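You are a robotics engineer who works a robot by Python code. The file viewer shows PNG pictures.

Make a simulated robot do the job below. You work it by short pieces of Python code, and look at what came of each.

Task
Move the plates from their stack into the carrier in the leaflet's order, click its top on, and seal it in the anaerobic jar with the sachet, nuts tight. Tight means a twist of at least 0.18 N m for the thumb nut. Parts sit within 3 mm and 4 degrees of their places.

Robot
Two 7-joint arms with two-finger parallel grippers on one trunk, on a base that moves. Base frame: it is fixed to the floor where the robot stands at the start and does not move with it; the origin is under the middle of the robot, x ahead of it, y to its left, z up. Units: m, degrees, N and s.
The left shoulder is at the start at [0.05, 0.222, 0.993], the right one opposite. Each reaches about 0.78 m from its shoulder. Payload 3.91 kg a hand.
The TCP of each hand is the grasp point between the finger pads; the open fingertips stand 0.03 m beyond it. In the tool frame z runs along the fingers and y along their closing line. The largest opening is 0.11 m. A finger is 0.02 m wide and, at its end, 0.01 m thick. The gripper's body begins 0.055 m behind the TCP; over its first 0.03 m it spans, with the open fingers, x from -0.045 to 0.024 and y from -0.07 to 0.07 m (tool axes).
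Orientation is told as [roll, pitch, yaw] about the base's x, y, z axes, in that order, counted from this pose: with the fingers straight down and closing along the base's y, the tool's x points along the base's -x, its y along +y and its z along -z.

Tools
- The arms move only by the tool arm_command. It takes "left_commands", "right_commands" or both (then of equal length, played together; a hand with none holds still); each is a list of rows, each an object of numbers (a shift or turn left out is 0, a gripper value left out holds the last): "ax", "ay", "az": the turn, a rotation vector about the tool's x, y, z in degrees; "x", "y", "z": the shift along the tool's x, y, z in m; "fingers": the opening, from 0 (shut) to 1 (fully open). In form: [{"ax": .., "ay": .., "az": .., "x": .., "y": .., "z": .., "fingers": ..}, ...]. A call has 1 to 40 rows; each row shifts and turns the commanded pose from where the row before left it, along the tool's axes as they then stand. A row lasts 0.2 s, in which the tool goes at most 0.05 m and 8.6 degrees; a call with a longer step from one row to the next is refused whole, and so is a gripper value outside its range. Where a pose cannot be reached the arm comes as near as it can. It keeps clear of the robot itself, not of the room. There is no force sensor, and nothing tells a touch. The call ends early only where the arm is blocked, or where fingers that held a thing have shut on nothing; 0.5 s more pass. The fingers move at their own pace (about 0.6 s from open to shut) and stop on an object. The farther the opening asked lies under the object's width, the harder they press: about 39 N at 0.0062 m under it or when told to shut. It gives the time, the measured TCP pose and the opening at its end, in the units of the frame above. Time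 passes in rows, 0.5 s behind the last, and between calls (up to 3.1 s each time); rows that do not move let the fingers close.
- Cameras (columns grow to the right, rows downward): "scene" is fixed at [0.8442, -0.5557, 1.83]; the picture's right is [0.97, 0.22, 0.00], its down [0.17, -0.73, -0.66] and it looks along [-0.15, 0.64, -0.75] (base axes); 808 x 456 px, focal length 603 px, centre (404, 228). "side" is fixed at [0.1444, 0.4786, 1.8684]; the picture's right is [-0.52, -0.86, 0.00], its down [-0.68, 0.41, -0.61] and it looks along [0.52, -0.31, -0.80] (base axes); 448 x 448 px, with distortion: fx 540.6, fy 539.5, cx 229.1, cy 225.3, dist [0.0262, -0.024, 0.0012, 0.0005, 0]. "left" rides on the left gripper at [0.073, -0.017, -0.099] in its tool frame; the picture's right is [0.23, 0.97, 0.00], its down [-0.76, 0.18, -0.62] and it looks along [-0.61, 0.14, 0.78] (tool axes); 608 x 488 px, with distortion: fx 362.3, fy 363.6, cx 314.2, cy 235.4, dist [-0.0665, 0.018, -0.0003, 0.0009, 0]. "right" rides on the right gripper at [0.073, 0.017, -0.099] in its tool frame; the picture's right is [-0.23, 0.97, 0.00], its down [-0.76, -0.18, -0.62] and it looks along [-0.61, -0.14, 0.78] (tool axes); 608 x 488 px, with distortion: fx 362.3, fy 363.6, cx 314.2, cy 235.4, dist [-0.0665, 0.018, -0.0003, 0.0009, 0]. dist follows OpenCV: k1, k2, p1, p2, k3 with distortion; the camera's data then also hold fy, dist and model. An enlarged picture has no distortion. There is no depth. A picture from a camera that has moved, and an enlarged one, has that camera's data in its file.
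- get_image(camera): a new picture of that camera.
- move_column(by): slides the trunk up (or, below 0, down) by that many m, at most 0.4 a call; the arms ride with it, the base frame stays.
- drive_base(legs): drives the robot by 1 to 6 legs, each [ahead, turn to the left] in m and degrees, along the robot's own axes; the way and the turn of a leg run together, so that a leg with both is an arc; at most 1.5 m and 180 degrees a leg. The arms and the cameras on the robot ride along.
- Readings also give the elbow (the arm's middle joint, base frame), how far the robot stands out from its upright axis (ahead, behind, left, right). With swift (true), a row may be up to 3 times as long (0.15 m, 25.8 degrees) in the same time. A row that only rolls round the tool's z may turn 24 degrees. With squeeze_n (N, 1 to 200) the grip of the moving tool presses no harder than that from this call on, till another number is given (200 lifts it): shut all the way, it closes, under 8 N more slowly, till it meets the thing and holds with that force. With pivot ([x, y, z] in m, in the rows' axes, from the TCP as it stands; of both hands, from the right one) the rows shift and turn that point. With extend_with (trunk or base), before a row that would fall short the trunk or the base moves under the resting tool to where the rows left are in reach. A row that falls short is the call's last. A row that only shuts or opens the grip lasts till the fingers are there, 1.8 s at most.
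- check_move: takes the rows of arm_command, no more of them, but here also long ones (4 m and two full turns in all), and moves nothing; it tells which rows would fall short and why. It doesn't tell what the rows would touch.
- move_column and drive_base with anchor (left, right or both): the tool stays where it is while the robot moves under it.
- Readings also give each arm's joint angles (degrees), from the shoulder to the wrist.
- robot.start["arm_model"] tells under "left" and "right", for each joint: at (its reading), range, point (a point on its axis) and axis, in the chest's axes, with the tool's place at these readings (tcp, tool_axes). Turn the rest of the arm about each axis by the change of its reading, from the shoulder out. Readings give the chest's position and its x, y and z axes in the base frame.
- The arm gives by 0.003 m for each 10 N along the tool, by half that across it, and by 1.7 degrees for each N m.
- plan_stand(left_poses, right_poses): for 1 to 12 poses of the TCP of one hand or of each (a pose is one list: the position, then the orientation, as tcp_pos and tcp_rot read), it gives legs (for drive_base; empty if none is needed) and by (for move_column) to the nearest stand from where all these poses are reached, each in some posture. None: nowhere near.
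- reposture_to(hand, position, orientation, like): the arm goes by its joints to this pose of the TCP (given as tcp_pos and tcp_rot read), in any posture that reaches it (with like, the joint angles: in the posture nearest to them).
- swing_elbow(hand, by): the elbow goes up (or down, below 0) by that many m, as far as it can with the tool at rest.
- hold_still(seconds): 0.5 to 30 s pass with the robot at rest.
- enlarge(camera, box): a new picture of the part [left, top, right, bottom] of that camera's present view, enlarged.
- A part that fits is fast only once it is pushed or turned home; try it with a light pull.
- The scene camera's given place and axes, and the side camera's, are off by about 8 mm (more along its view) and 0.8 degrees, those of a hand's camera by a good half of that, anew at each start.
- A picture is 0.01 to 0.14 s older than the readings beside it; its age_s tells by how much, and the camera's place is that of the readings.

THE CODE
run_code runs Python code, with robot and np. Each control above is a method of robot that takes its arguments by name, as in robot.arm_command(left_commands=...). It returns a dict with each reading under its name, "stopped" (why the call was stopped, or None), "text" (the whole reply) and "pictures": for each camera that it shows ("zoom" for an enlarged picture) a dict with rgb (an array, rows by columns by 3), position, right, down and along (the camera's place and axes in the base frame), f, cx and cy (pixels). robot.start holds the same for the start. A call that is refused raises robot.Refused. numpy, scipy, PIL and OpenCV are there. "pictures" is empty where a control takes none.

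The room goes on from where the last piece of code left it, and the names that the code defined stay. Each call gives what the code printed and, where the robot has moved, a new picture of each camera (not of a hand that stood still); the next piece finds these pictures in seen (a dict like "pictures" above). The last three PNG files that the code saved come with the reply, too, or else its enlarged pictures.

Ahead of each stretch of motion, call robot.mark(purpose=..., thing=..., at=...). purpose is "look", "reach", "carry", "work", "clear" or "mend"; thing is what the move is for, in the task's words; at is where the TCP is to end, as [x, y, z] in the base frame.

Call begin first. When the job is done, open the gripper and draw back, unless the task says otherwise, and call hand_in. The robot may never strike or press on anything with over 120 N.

Request:
begin()

```text
The code runs in /workdir/runs/start0.
t: 0.0
left_tcp_pos: [0.355, 0.1914, 1.173]
left_tcp_rot: [-0.1, 0.1, 0.1]
left_opening: 0.1098
left_joint angles: [155.0, 31.8, -113.9, 77.5, 140.2, -115.2, 45.6]
left_elbow: [0.1707, 0.3649, 1.2296]
right_tcp_pos: [0.2644, -0.0898, 1.1793]
right_tcp_rot: [0.1, -0.1, 0.0]
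right_opening: 0.1099
right_joint angles: [149.5, 25.5, -88.7, 86.6, -33.5, 115.2, -104.4]
right_elbow: [0.1879, -0.3327, 1.2339]
trunk travel left (down, up): [-0.235, 0.248]
robot x, y, heading: [-0.0022, 0.0009, -0.1]
stands out: [0.404, 0.293, 0.436, 0.393]
chest position: [0.0002, 0.0004, 0.9929]
chest axes: [[1.0, 0.0, 0.0], [0.0, 1.0, 0.0], [0.0, 0.0, 1.0]]
at 0 s; pictures: scene, right, left, side
```

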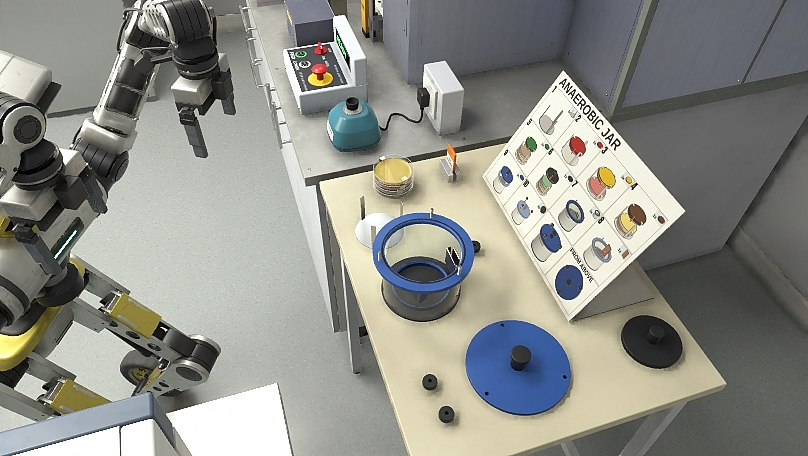

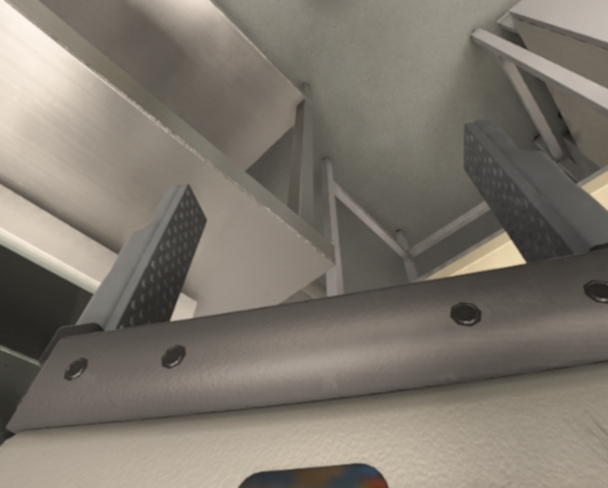

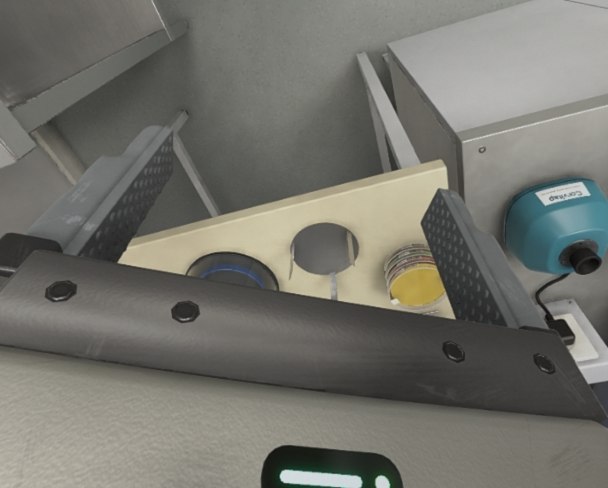

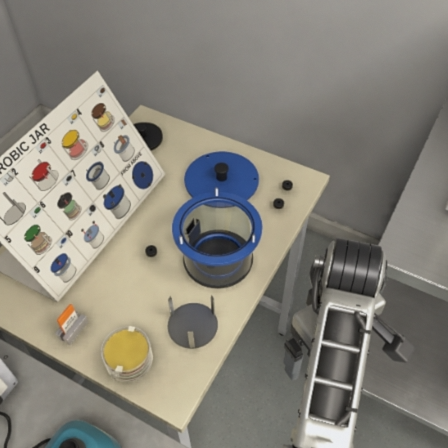

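```python
from PIL import Image
import cv2, json
print(robot.start.keys())
print(robot.start['arm_model'])
def zoom(cam, box, name=None):
    r = robot.enlarge(camera=cam, box=box)
    p = r['pictures']['zoom']
    if name: Image.fromarray(p['rgb']).save(name)
    return p
p=zoom('scene',[475,60,695,330],'a.png')
print({k:(v if k!='rgb' else v.shape) for k,v in p.items()})
p=zoom('side',[0,65,170,305],'b.png')
print({k:(v if k!='rgb' else v.shape) for k,v in p.items()})
for c,p in robot.start['pictures'].items(): print(c,{k:(v if k!='rgb' else v.shape) for k,v in p.items()})
```

```text
dict_keys(['stopped', 'text', 't', 'left_tcp_pos', 'left_tcp_rot', 'left_opening', 'left_joint angles', 'left_elbow', 'right_tcp_pos', 'right_tcp_rot', 'right_opening', 'right_joint angles', 'right_elbow', 'trunk travel left (down, up)', 'robot x, y, heading', 'stands out', 'chest position', 'chest axes', 'pictures', 'arm_model'])
{'left': {'at': [155.03, 31.81, -113.89, 77.52, 140.19, -115.17, 45.55], 'range': [[-66.0, 170.0], [-23.0, 147.0], [-147.0, 147.0], [2.0, 144.0], [-164.0, 164.0], [-115.0, 115.0], [-172.0, 172.0]], 'point': [[0.05, 0.1578, 0.0], [0.05, 0.2222, 0.0], [0.082, 0.2693, 0.0688], [0.1682, 0.3636, 0.2346], [0.2312, 0.3178, 0.2878], [0.3555, 0.1915, 0.3712], [0.3555, 0.1915, 0.3162]], 'axis': [[0.0, -1.0, 0.0], [-0.9066, 0.0, 0.4221], [-0.3587, -0.5271, -0.7704], [0.7388, 0.3441, -0.5794], [-0.6346, 0.6447, -0.4262], [-0.7128, -0.7014, 0.0003], [-0.0005, 0.0009, 1.0]], 'slides': [False, False, False, False, False, False, False], 'tcp': [0.3555, 0.1914, 0.1812], 'tool_axes': [[-1.0, -0.0015, -0.0005], [-0.0015, 1.0, -0.0009], [0.0005, -0.0009, -1.0]]}, 'right': {'at': [149.51, 25.49, -88.73, 86.63, -33.49, 115.16, -104.45], 'range': [[-66.0, 170.0], [-23.0, 147.0], [-147.0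, 147.0], [2.0, 144.0], [-164.0, 164.0], [-115.0, 115.0], [-172.0, 172.0]], 'point': [[0.05, -0.1578, 0.0], [0.05, -0.2222, 0.0], [0.0909, -0.2607, 0.0694], [0.1903, -0.3322, 0.2391], [0.22, -0.2612, 0.2936], [0.2642, -0.0897, 0.3772], [0.2643, -0.0896, 0.3222]], 'axis': [[0.0, -1.0, 0.0], [0.8617, 0.0, -0.5074], [0.458, -0.4303, 0.7779], [-0.8663, -0.0199, 0.4991], [0.2258, 0.8756, 0.427], [-0.9683, 0.2497, 0.0], [0.0005, 0.0019, -1.0]], 'slides': [False, False, False, False, False, False, False], 'tcp': [0.2643, -0.0894, 0.1872], 'tool_axes': [[-1.0, 0.0002, -0.0005], [0.0002, 1.0, 0.0019], [0.0005, 0.0019, -1.0]]}}
{'position': array([ 0.8442, -0.5557,  1.83  ]), 'right': array([0.9746, 0.2238, 0.    ]), 'down': array([ 0.1683, -0.7327, -0.6595]), 'along': array([-0.1476,  0.6427, -0.7517]), 'f': 1018.9, 'cx': 125.7, 'cy': 283.7, 'age_s': 0.034, 'rgb': (456, 808, 3)}
{'position': array([0.1444, 0.4786, 1.8684]), 'right': array([-0.5158, -0.8567,  0.    ]), 'down': array([-0.6812,  0.4101, -0.6064]), 'along': array([ 0.5195, -0.3128, -0.7951]), 'f': 1008.2, 'cx': 426.7, 'cy': 299.1, 'age_s': 0.056, 'rgb': (448, 448, 3)}
scene {'position': array([ 0.8442, -0.5557,  1.83  ]), 'right': array([0.9746, 0.2238, 0.    ]), 'down': array([ 0.1683, -0.7327, -0.6595]), 'along': array([-0.1476,  0.6427, -0.7517]), 'f': 603.3, 'cx': 404.0, 'cy': 228.0, 'age_s': 0.034, 'rgb': (456, 808, 3)}
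right {'position': array([ 0.193 , -0.0711,  1.277 ]), 'right': array([0.2267, 0.974 , 0.0019]), 'down': array([ 0.7614, -0.1784,  0.6233]), 'along': array([ 0.6074, -0.1399, -0.782 ]), 'f': 362.3, 'cx': 314.2, 'cy': 235.4, 'fy': 363.6, 'dist': array([-0.0665,  0.018 , -0.0003,  0.0009,  0.    ]), 'model': 'radial', 'age_s': 0.042, 'rgb': (488, 608, 3)}
left {'position': array([0.2822, 0.1744, 1.2726]), 'right': array([-2.297e-01,  9.733e-01,  2.000e-04]), 'down': array([0.7614, 0.1795, 0.6229]), 'along': array([ 0.6062,  0.1433, -0.7823]), 'f': 362.3, 'cx': 314.2, 'cy': 235.4, 'fy': 363.6, 'dist': array([-0.0665,  0.018 , -0.0003,  0.0009,  0.    ]), 'model': 'radial', 'age_s': 0.044, 'rgb': (488, 608, 3)}
side {'position': array([0.1444, 0.4786, 1.8684]), 'right': array([-0.5158, -0.8567,  0.    ]), 'down': array([-0.6812,  0.4101, -0.6064]), 'along': array([ 0.5195, -0.3128, -0.7951]), 'f': 540.6, 'cx': 229.1, 'cy': 225.3, 'fy': 539.5, 'dist': array([ 0.0262, -0.024 ,  0.0012,  0.0005,  0.    ]), 'model': 'radial', 'age_s': 0.056, 'rgb': (448, 448, 3)}
at 0 s; pictures: a.png, b.png
```

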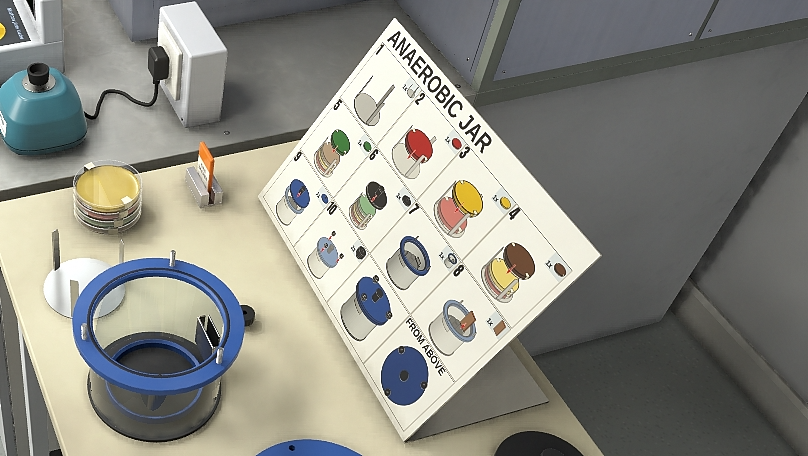

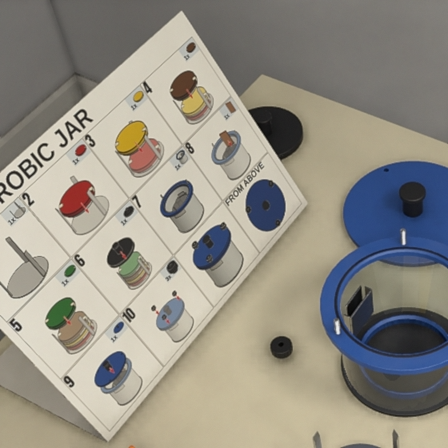

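```python
def mosaic(cam, box, k=6):
    # stitched picture at k times the size (undistorted), pixel (u,v) <-> ideal full-res pixel
    P=robot.get_image(camera=cam)['pictures'][cam]
    H,W=P['rgb'].shape[:2]
    tw,th=W/k,H/k
    x0,y0,x1,y1=box
    out=np.zeros((int((y1-y0)*k),int((x1-x0)*k),3),np.uint8)
    F=P['f']*k; CX=(P['cx']-x0)*k; CY=(P['cy']-y0)*k
    nx=int(np.ceil((x1-x0)/(tw*0.9))); ny=int(np.ceil((y1-y0)/(th*0.9)))
    for i in range(nx):
        for j in range(ny):
            a=min(x0+i*tw*0.9-2,W-tw); b=min(y0+j*th*0.9-2,H-th)
            a=max(a,0);b=max(b,0)
            z=robot.enlarge(camera=cam,box=[float(a),float(b),float(a+tw),float(b+th)])['pictures']['zoom']
            s=F/z['f']
            M=np.array([[s,0,CX-s*z['cx']],[0,s,CY-s*z['cy']]])
            w=cv2.warpAffine(z['rgb'],M,(out.shape[1],out.shape[0]),flags=cv2.INTER_CUBIC)
            m=np.zeros(z['rgb'].shape[:2],np.uint8); m[2:-2,2:-2]=1
            m=cv2.warpAffine(m,M,(out.shape[1],out.shape[0]),flags=cv2.INTER_NEAREST)
            out[m>0]=w[m>0]
    d={kk:P[kk] for kk in ('position','right','down','along')}
    d.update(f=F,cx=CX,cy=CY,rgb=out)
    return d
def save(p,name):
    Image.fromarray(p['rgb'] if isinstance(p,dict) else p).save(name)
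L1=mosaic('scene',[475,60,695,330])
L2=mosaic('side',[0,65,170,305])
src=np.float32([[(562-475)*6,(70-60)*6],[(685-475)*6,(211-60)*6],[(569-475)*6,(321-60)*6],[(483-475)*6,(177-60)*6]])
dst=np.float32([[0,0],[1600,0],[1600,1250],[0,1250]])
Hh=cv2.getPerspectiveTransform(src,dst)
R1=cv2.warpPerspective(L1['rgb'],Hh,(1600,1250),flags=cv2.INTER_CUBIC)
save(R1,'a.png'); save(L2,'b.png')
```

```text
at 0 s; pictures: a.png, b.png
```

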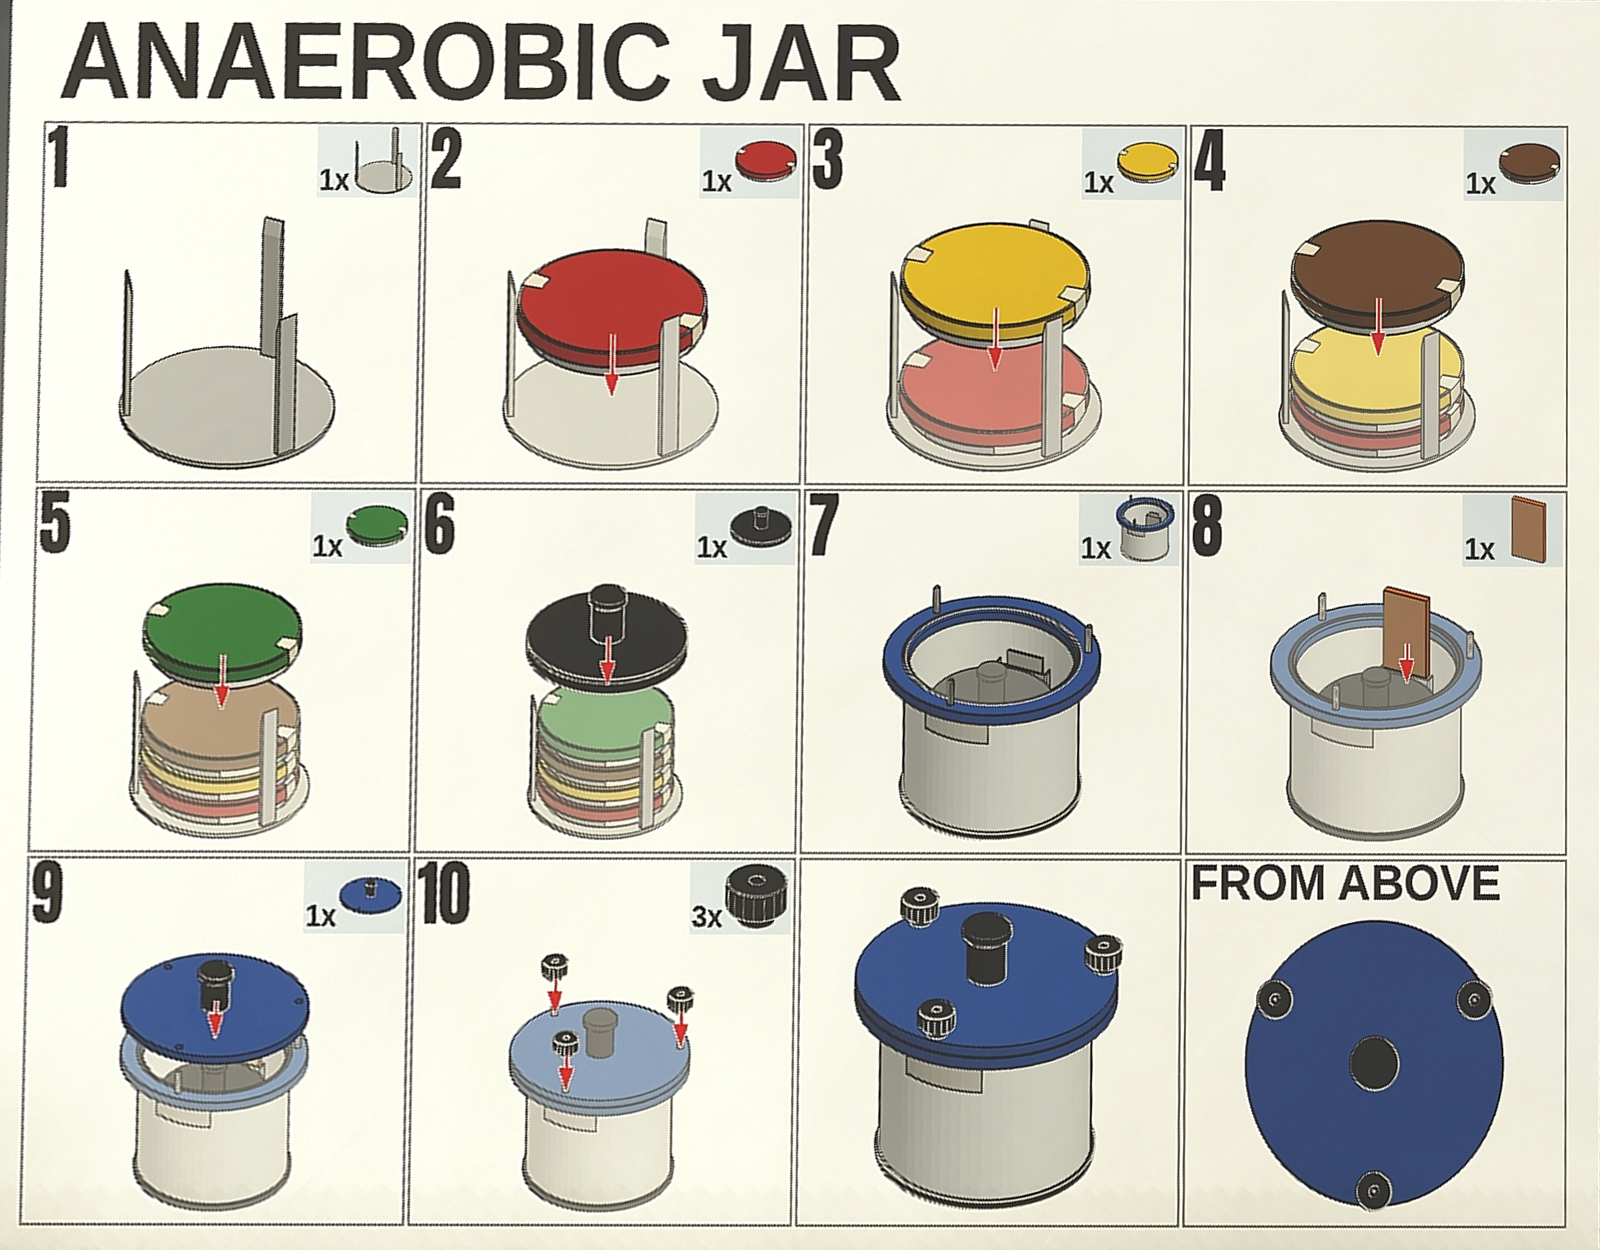

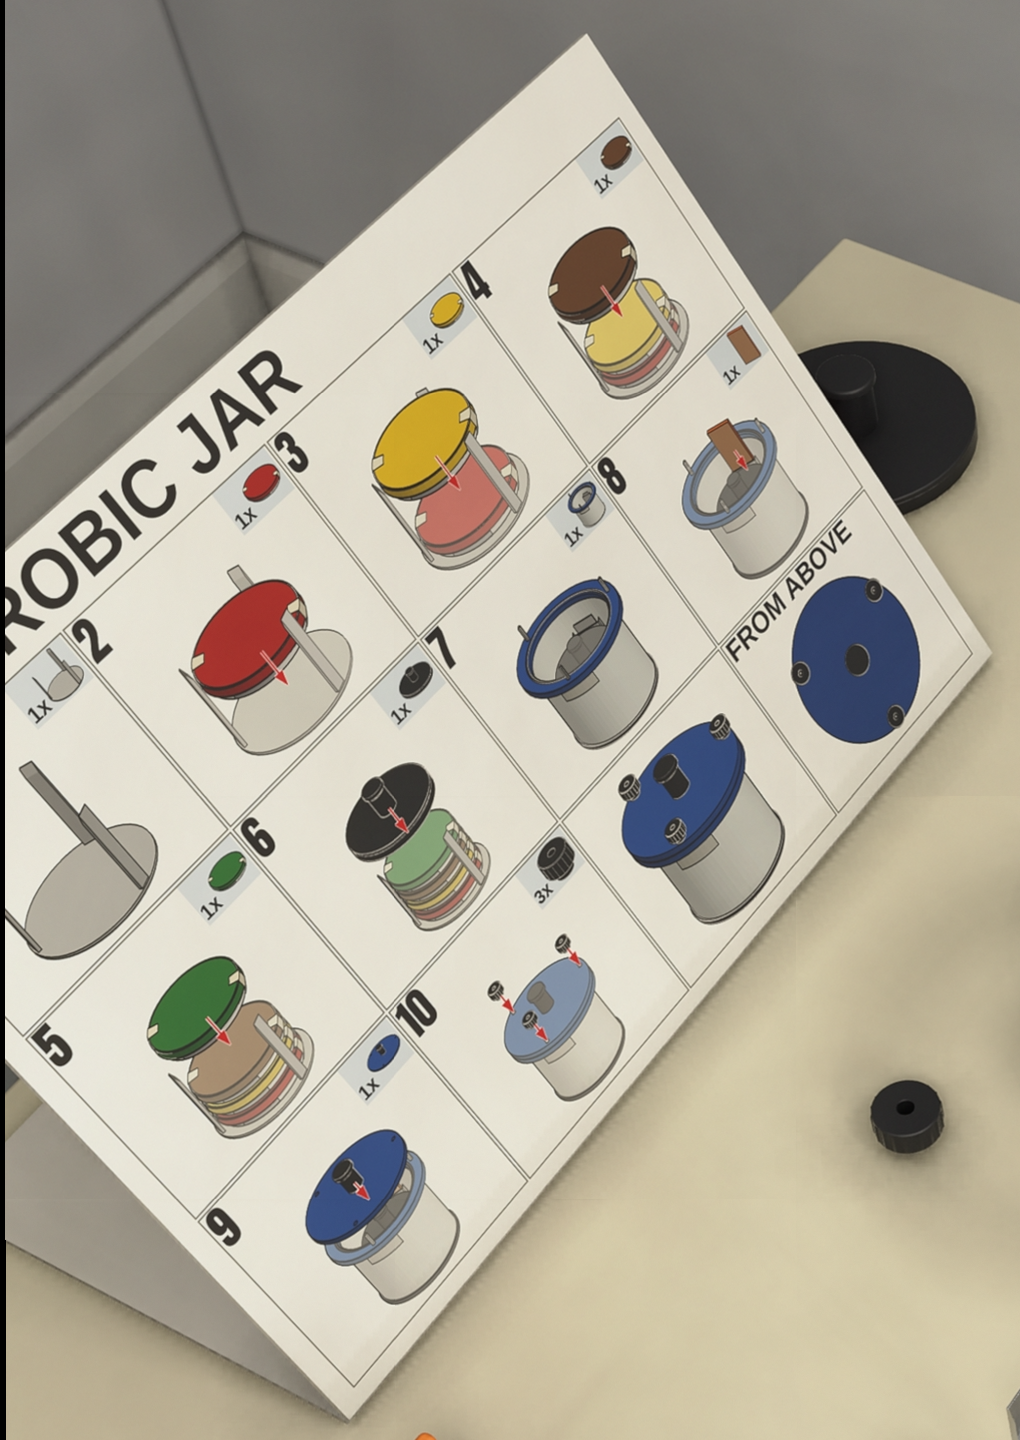

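```python
S1=mosaic('scene',[310,130,510,330])
S2=mosaic('side',[40,230,270,440])
S3=mosaic('left',[280,200,460,330])
save(S1,'a.png');save(S2,'b.png');save(S3,'c.png')
```

```text
at 0 s; pictures: a.png, b.png, c.png
```

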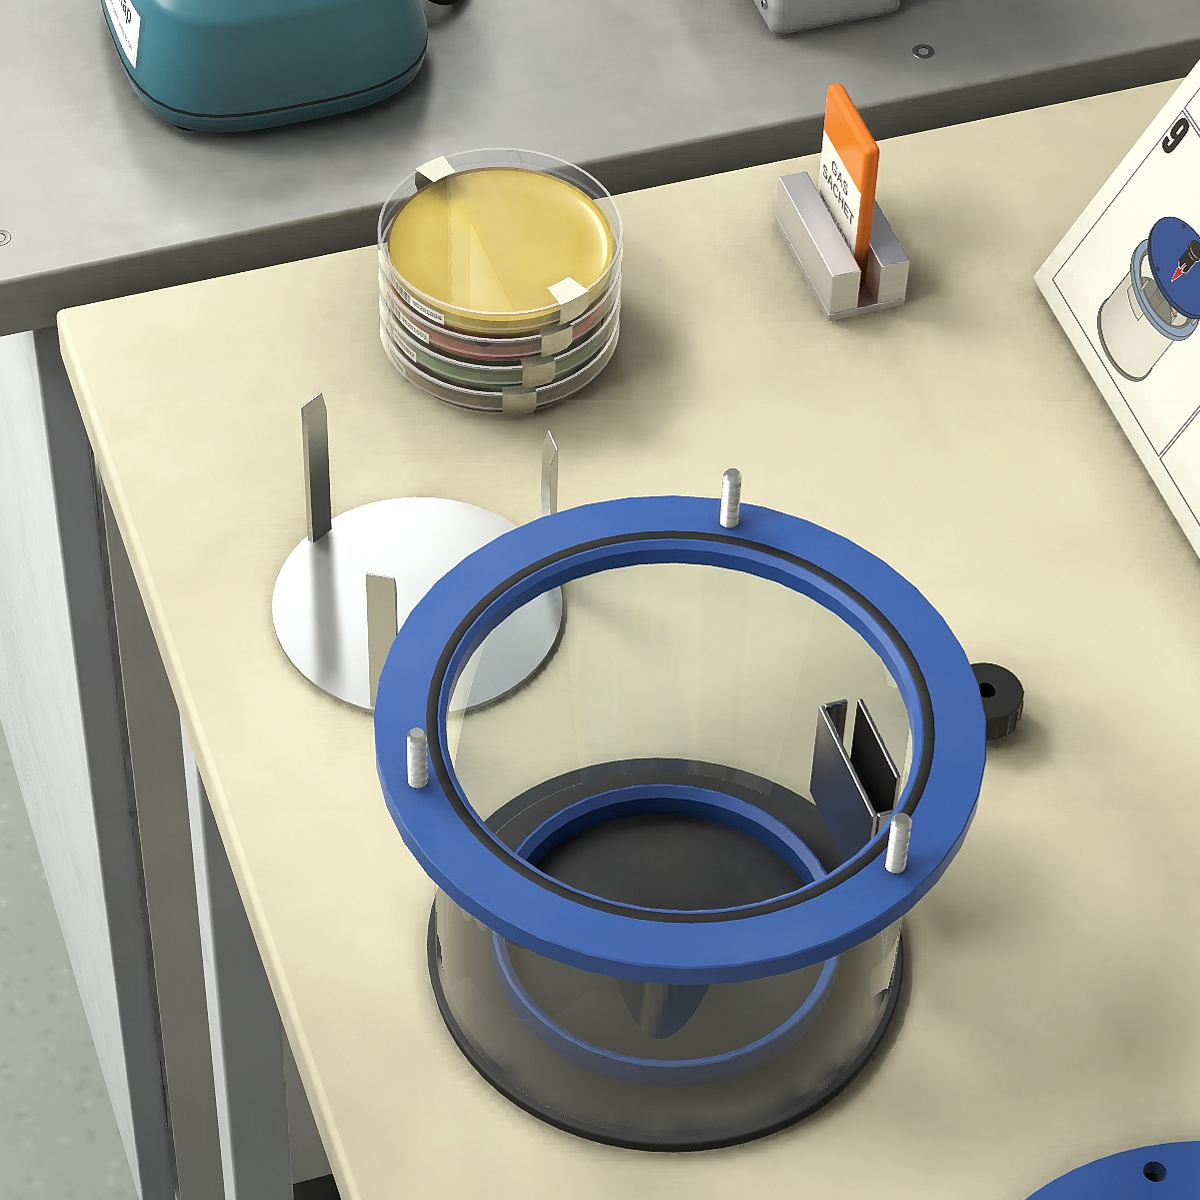

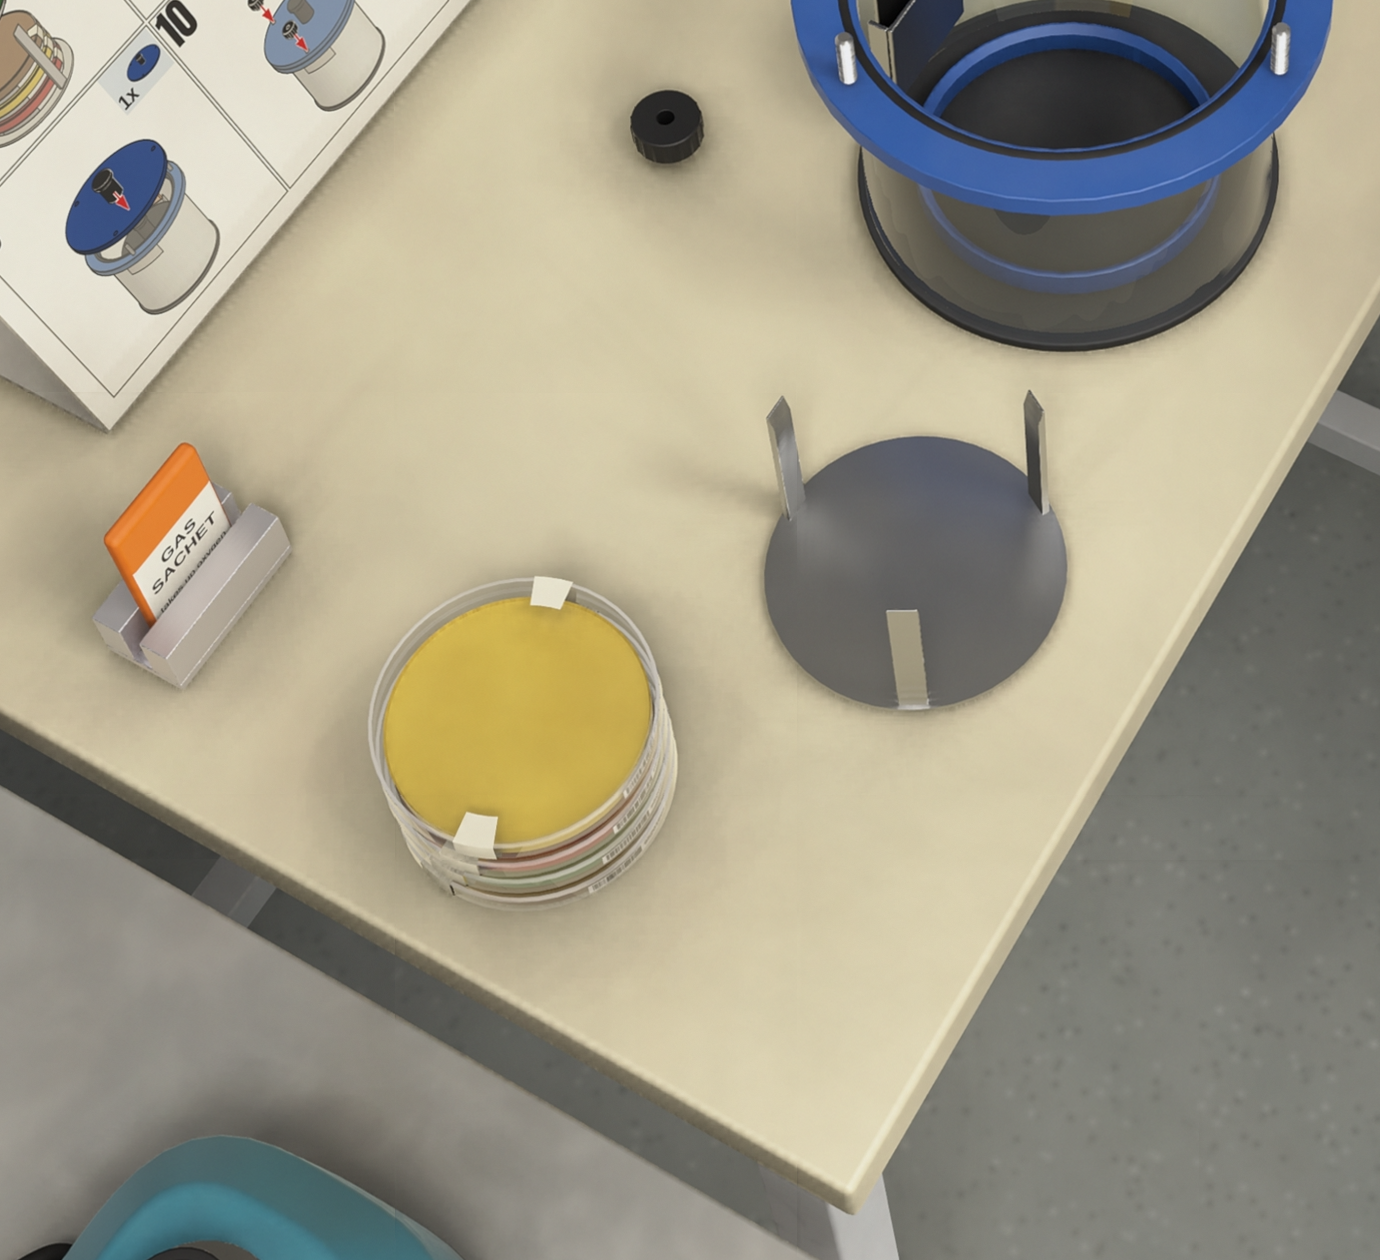

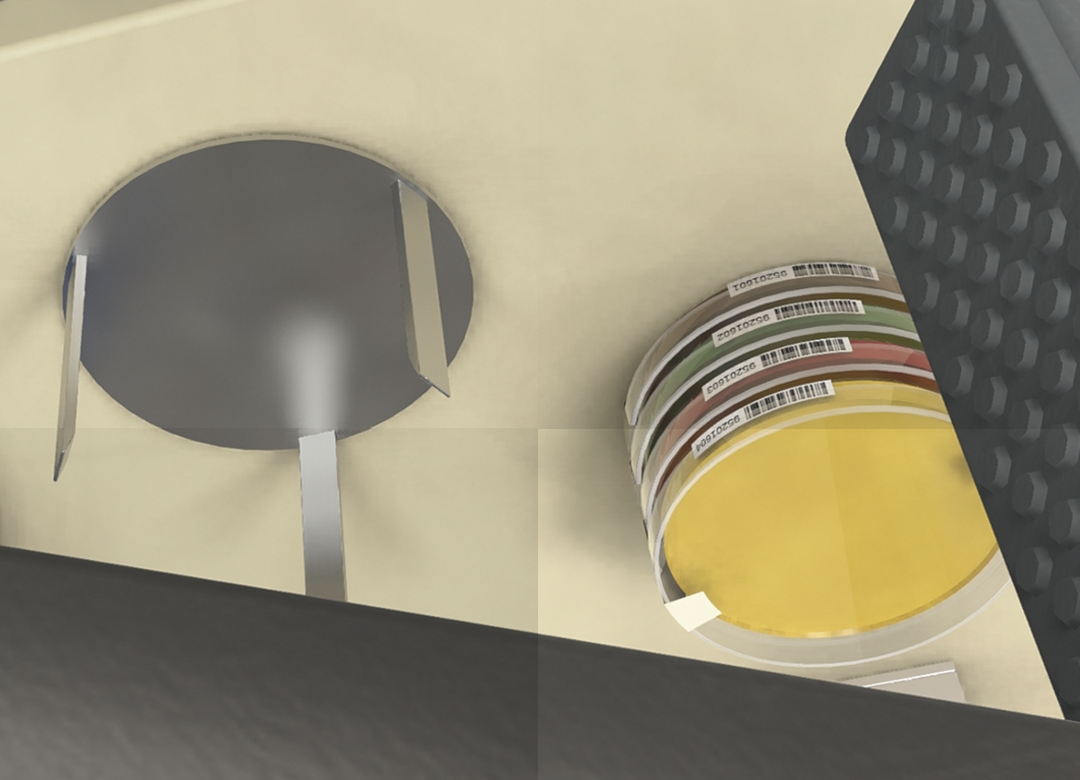

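```python
S4=mosaic('scene',[400,300,735,456],k=5)
S5=mosaic('side',[120,95,340,300])
save(S4,'a.png');save(S5,'b.png')
```

```text
at 0 s; pictures: a.png, b.png
```

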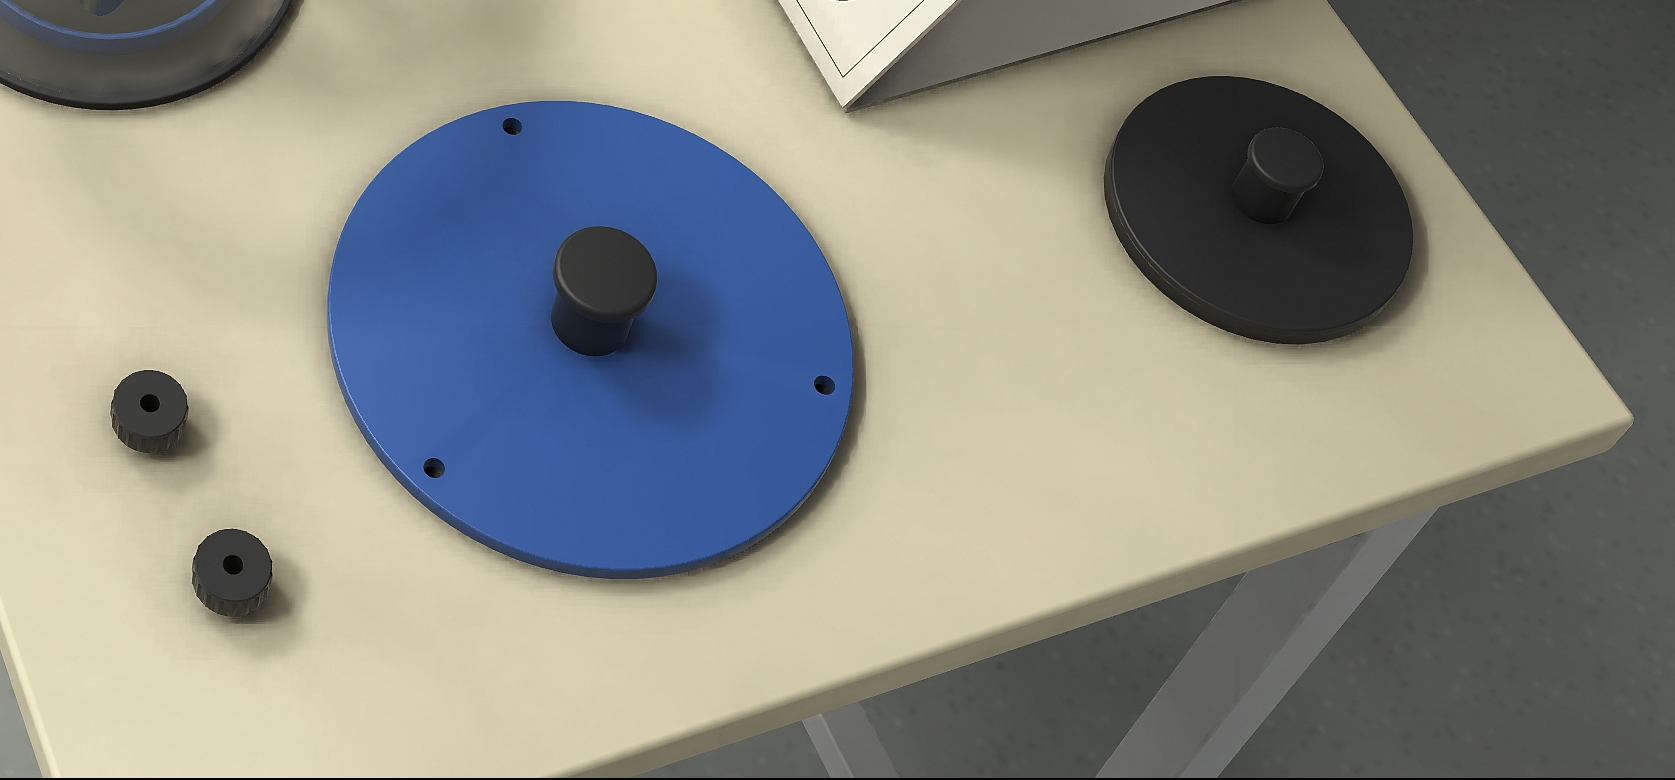

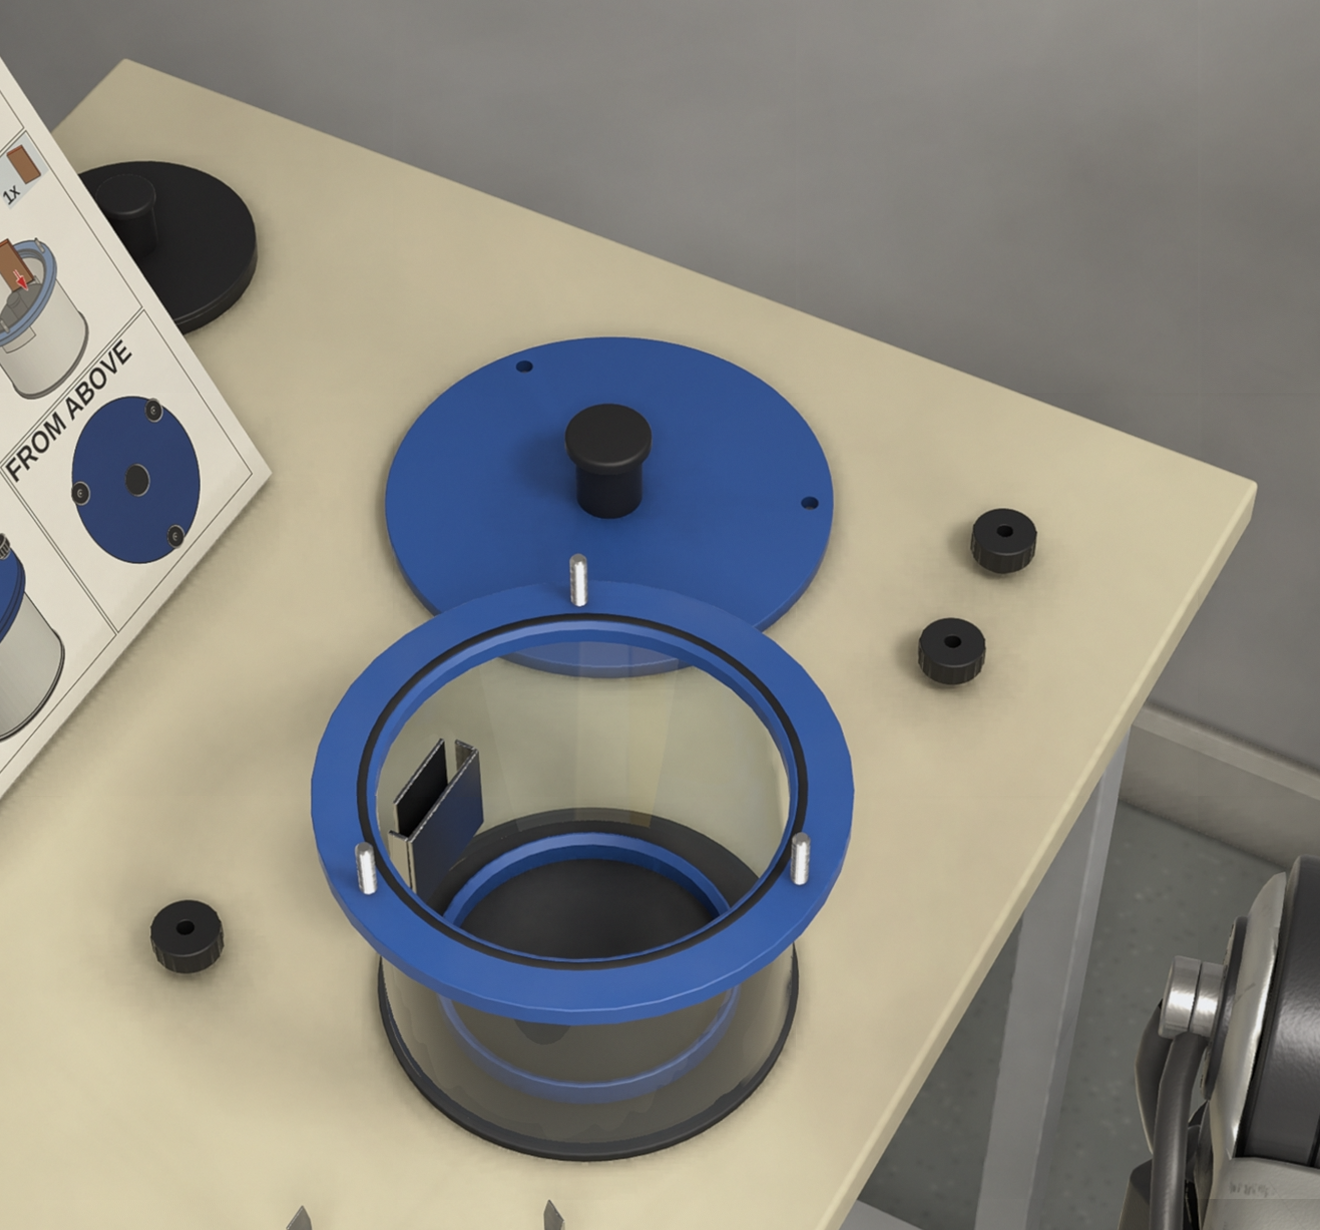

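```python
from scipy.spatial.transform import Rotation as Rot
from scipy.optimize import least_squares
np.set_printoptions(precision=4,suppress=True,linewidth=160)
def camR(p):
    M=np.array([p['right'],p['down'],p['along']]).T
    U,_,Vt=np.linalg.svd(M); return U@Vt
for p in (S1,S4,L1): p['cam']='scene'
for p in (S2,S5,L2): p['cam']='side'
S3['cam']='left'
CAL={c:np.zeros(6) for c in ('scene','side','left','right')}  # shift & turn in camera's own axes
def pose(p,cal=None):
    c=(cal or CAL)[p['cam']]
    R=camR(p)
    return np.array(p['position'])+R@c[:3], R@Rot.from_rotvec(c[3:]).as_matrix()
def proj(p,X,cal=None):
    o,R=pose(p,cal); Y=(np.asarray(X,float)-o)@R
    return np.stack([p['cx']+p['f']*Y[...,0]/Y[...,2], p['cy']+p['f']*Y[...,1]/Y[...,2]],-1)
def ray(p,uv,cal=None):
    o,R=pose(p,cal); uv=np.asarray(uv,float)
    d=np.stack([(uv[...,0]-p['cx'])/p['f'],(uv[...,1]-p['cy'])/p['f'],np.ones(uv.shape[:-1])],-1)@R.T
    return o,d/np.linalg.norm(d,axis=-1,keepdims=True)
def onz(p,uv,z,cal=None):
    o,d=ray(p,uv,cal); return o+d*((z-o[2])/d[...,2])[...,None]
def tri(obs,cal=None):
    A=np.zeros((3,3));b=np.zeros(3)
    rs=[ray(p,uv,cal) for p,uv in obs]
    for o,d in rs:
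        M=np.eye(3)-np.outer(d,d);A+=M;b+=M@o
    X=np.linalg.solve(A,b)
    return X,[np.linalg.norm(np.cross(X-o,d)) for o,d in rs]
OBS={
'tabNL':[(S1,(58,312)),(S2,(850,1193))],
'tabFR':[(S4,(1633,418)),(S5,(125,59))],
'nutA':[(S4,(150,403)),(S5,(952,642))],
'nutB':[(S4,(232.5,565)),(S5,(1004.5,531.5))],
'nutC':[(S1,(987,690)),(S5,(185,927))],
'hole1':[(S4,(434,468)),(S5,(810,503))],
'hole2':[(S4,(824,385)),(S5,(524.5,366.5))],
'stud1':[(S1,(416,736)),(S5,(801,841))],
'stud2':[(S1,(732,475)),(S5,(363,851))],
'stud3':[(S1,(902,822)),(S5,(578,561))],
'leafR':[(S4,(846,108)),(S5,(271,474))],
'leafL':[(S1,(1034,277)),(S2,(108,428))],
'leafTR':[(L1,((685-475)*6,(211-60)*6)),(L2,(587,35))],
'lidknob':[(S4,(605.5,270)),(S5,(608.5,434))],
'topknob':[(S4,(1286,157)),(S5,(125,196))],
'hold1':[(S1,(831,276)),(S2,(276,517))],
'hold2':[(S1,(778,179)),(S2,(165,655))],
'postA':[(S1,(381,574)),(S2,(1035,398)),(S3,(57,467))],
'postB':[(S1,(311,400)),(S2,(902,611)),(S3,(434,386))],
'postC':[(S1,(554,438)),(S2,(775,407))],
'tape1':[(S1,(568,293)),(S2,(551,592)),(S3,(693,611))],
'tape2':[(S1,(436,169)),(S2,(476,831))],
}
for k,o in OBS.items():
    X,e=tri(o); print(k,X,np.array(e)*1000)
```

```text
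tabNL [0.4394 0.388  0.849 ] [14.0183 14.0183]
tabFR [1.3004 0.0663 0.8452] [11.4436 11.4436]
nutA [ 0.7869 -0.0587  0.8673] [11.1158 11.1158]
nutB [ 0.8252 -0.1106  0.8669] [10.8176 10.8176]
nutC [0.8175 0.2655 0.8673] [12.8518 12.8518]
hole1 [ 0.8867 -0.0553  0.8569] [10.96 10.96]
hole2 [1.0171 0.008  0.856 ] [11.2526 11.2526]
stud1 [0.6586 0.1005 0.994 ] [11.1297 11.1297]
stud2 [0.7294 0.2279 0.9935] [11.7164 11.7164]
stud3 [0.8042 0.1024 0.9931] [10.9118 10.9118]
leafR [1.02   0.1297 0.8522] [11.5871 11.5871]
leafL [0.8046 0.4896 0.8552] [14.6842 14.6842]
leafTR [1.1486 0.2071 1.1126] [10.4452 10.4452]
lidknob [0.9339 0.0144 0.8929] [11.152 11.152]
topknob [1.1713 0.1215 0.8857] [11.557 11.557]
hold1 [0.7301 0.4523 0.874 ] [14.6181 14.6181]
hold2 [0.7006 0.5025 0.8739] [15.3574 15.3574]
postA [0.6162 0.2203 0.9302] [15.3565 10.8496  6.5992]
postB [0.5721 0.2939 0.9303] [16.1214 11.1933  7.9561]
postC [0.656  0.297  0.9228] [12.4721 12.4721]
tape1 [0.6433 0.3839 0.9139] [16.599  12.1158  8.1864]
tape2 [0.578  0.4408 0.9065] [13.998 13.998]
at 0 s; pictures: none, as the robot has not moved
```

```python
A1=mosaic('scene',[0,0,404,456],k=3);A1['cam']='scene'
A2=mosaic('side',[224,100,448,448],k=4);A2['cam']='side'
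A3=mosaic('right',[0,0,608,340],k=2);A3['cam']='right'
A4=mosaic('left',[0,0,608,400],k=2);A4['cam']='left'
save(A1,'a.png');save(A2,'b.png');save(np.vstack([A3['rgb'],A4['rgb']]),'c.png')
```

```text
at 0 s; pictures: a.png, b.png, c.png
```

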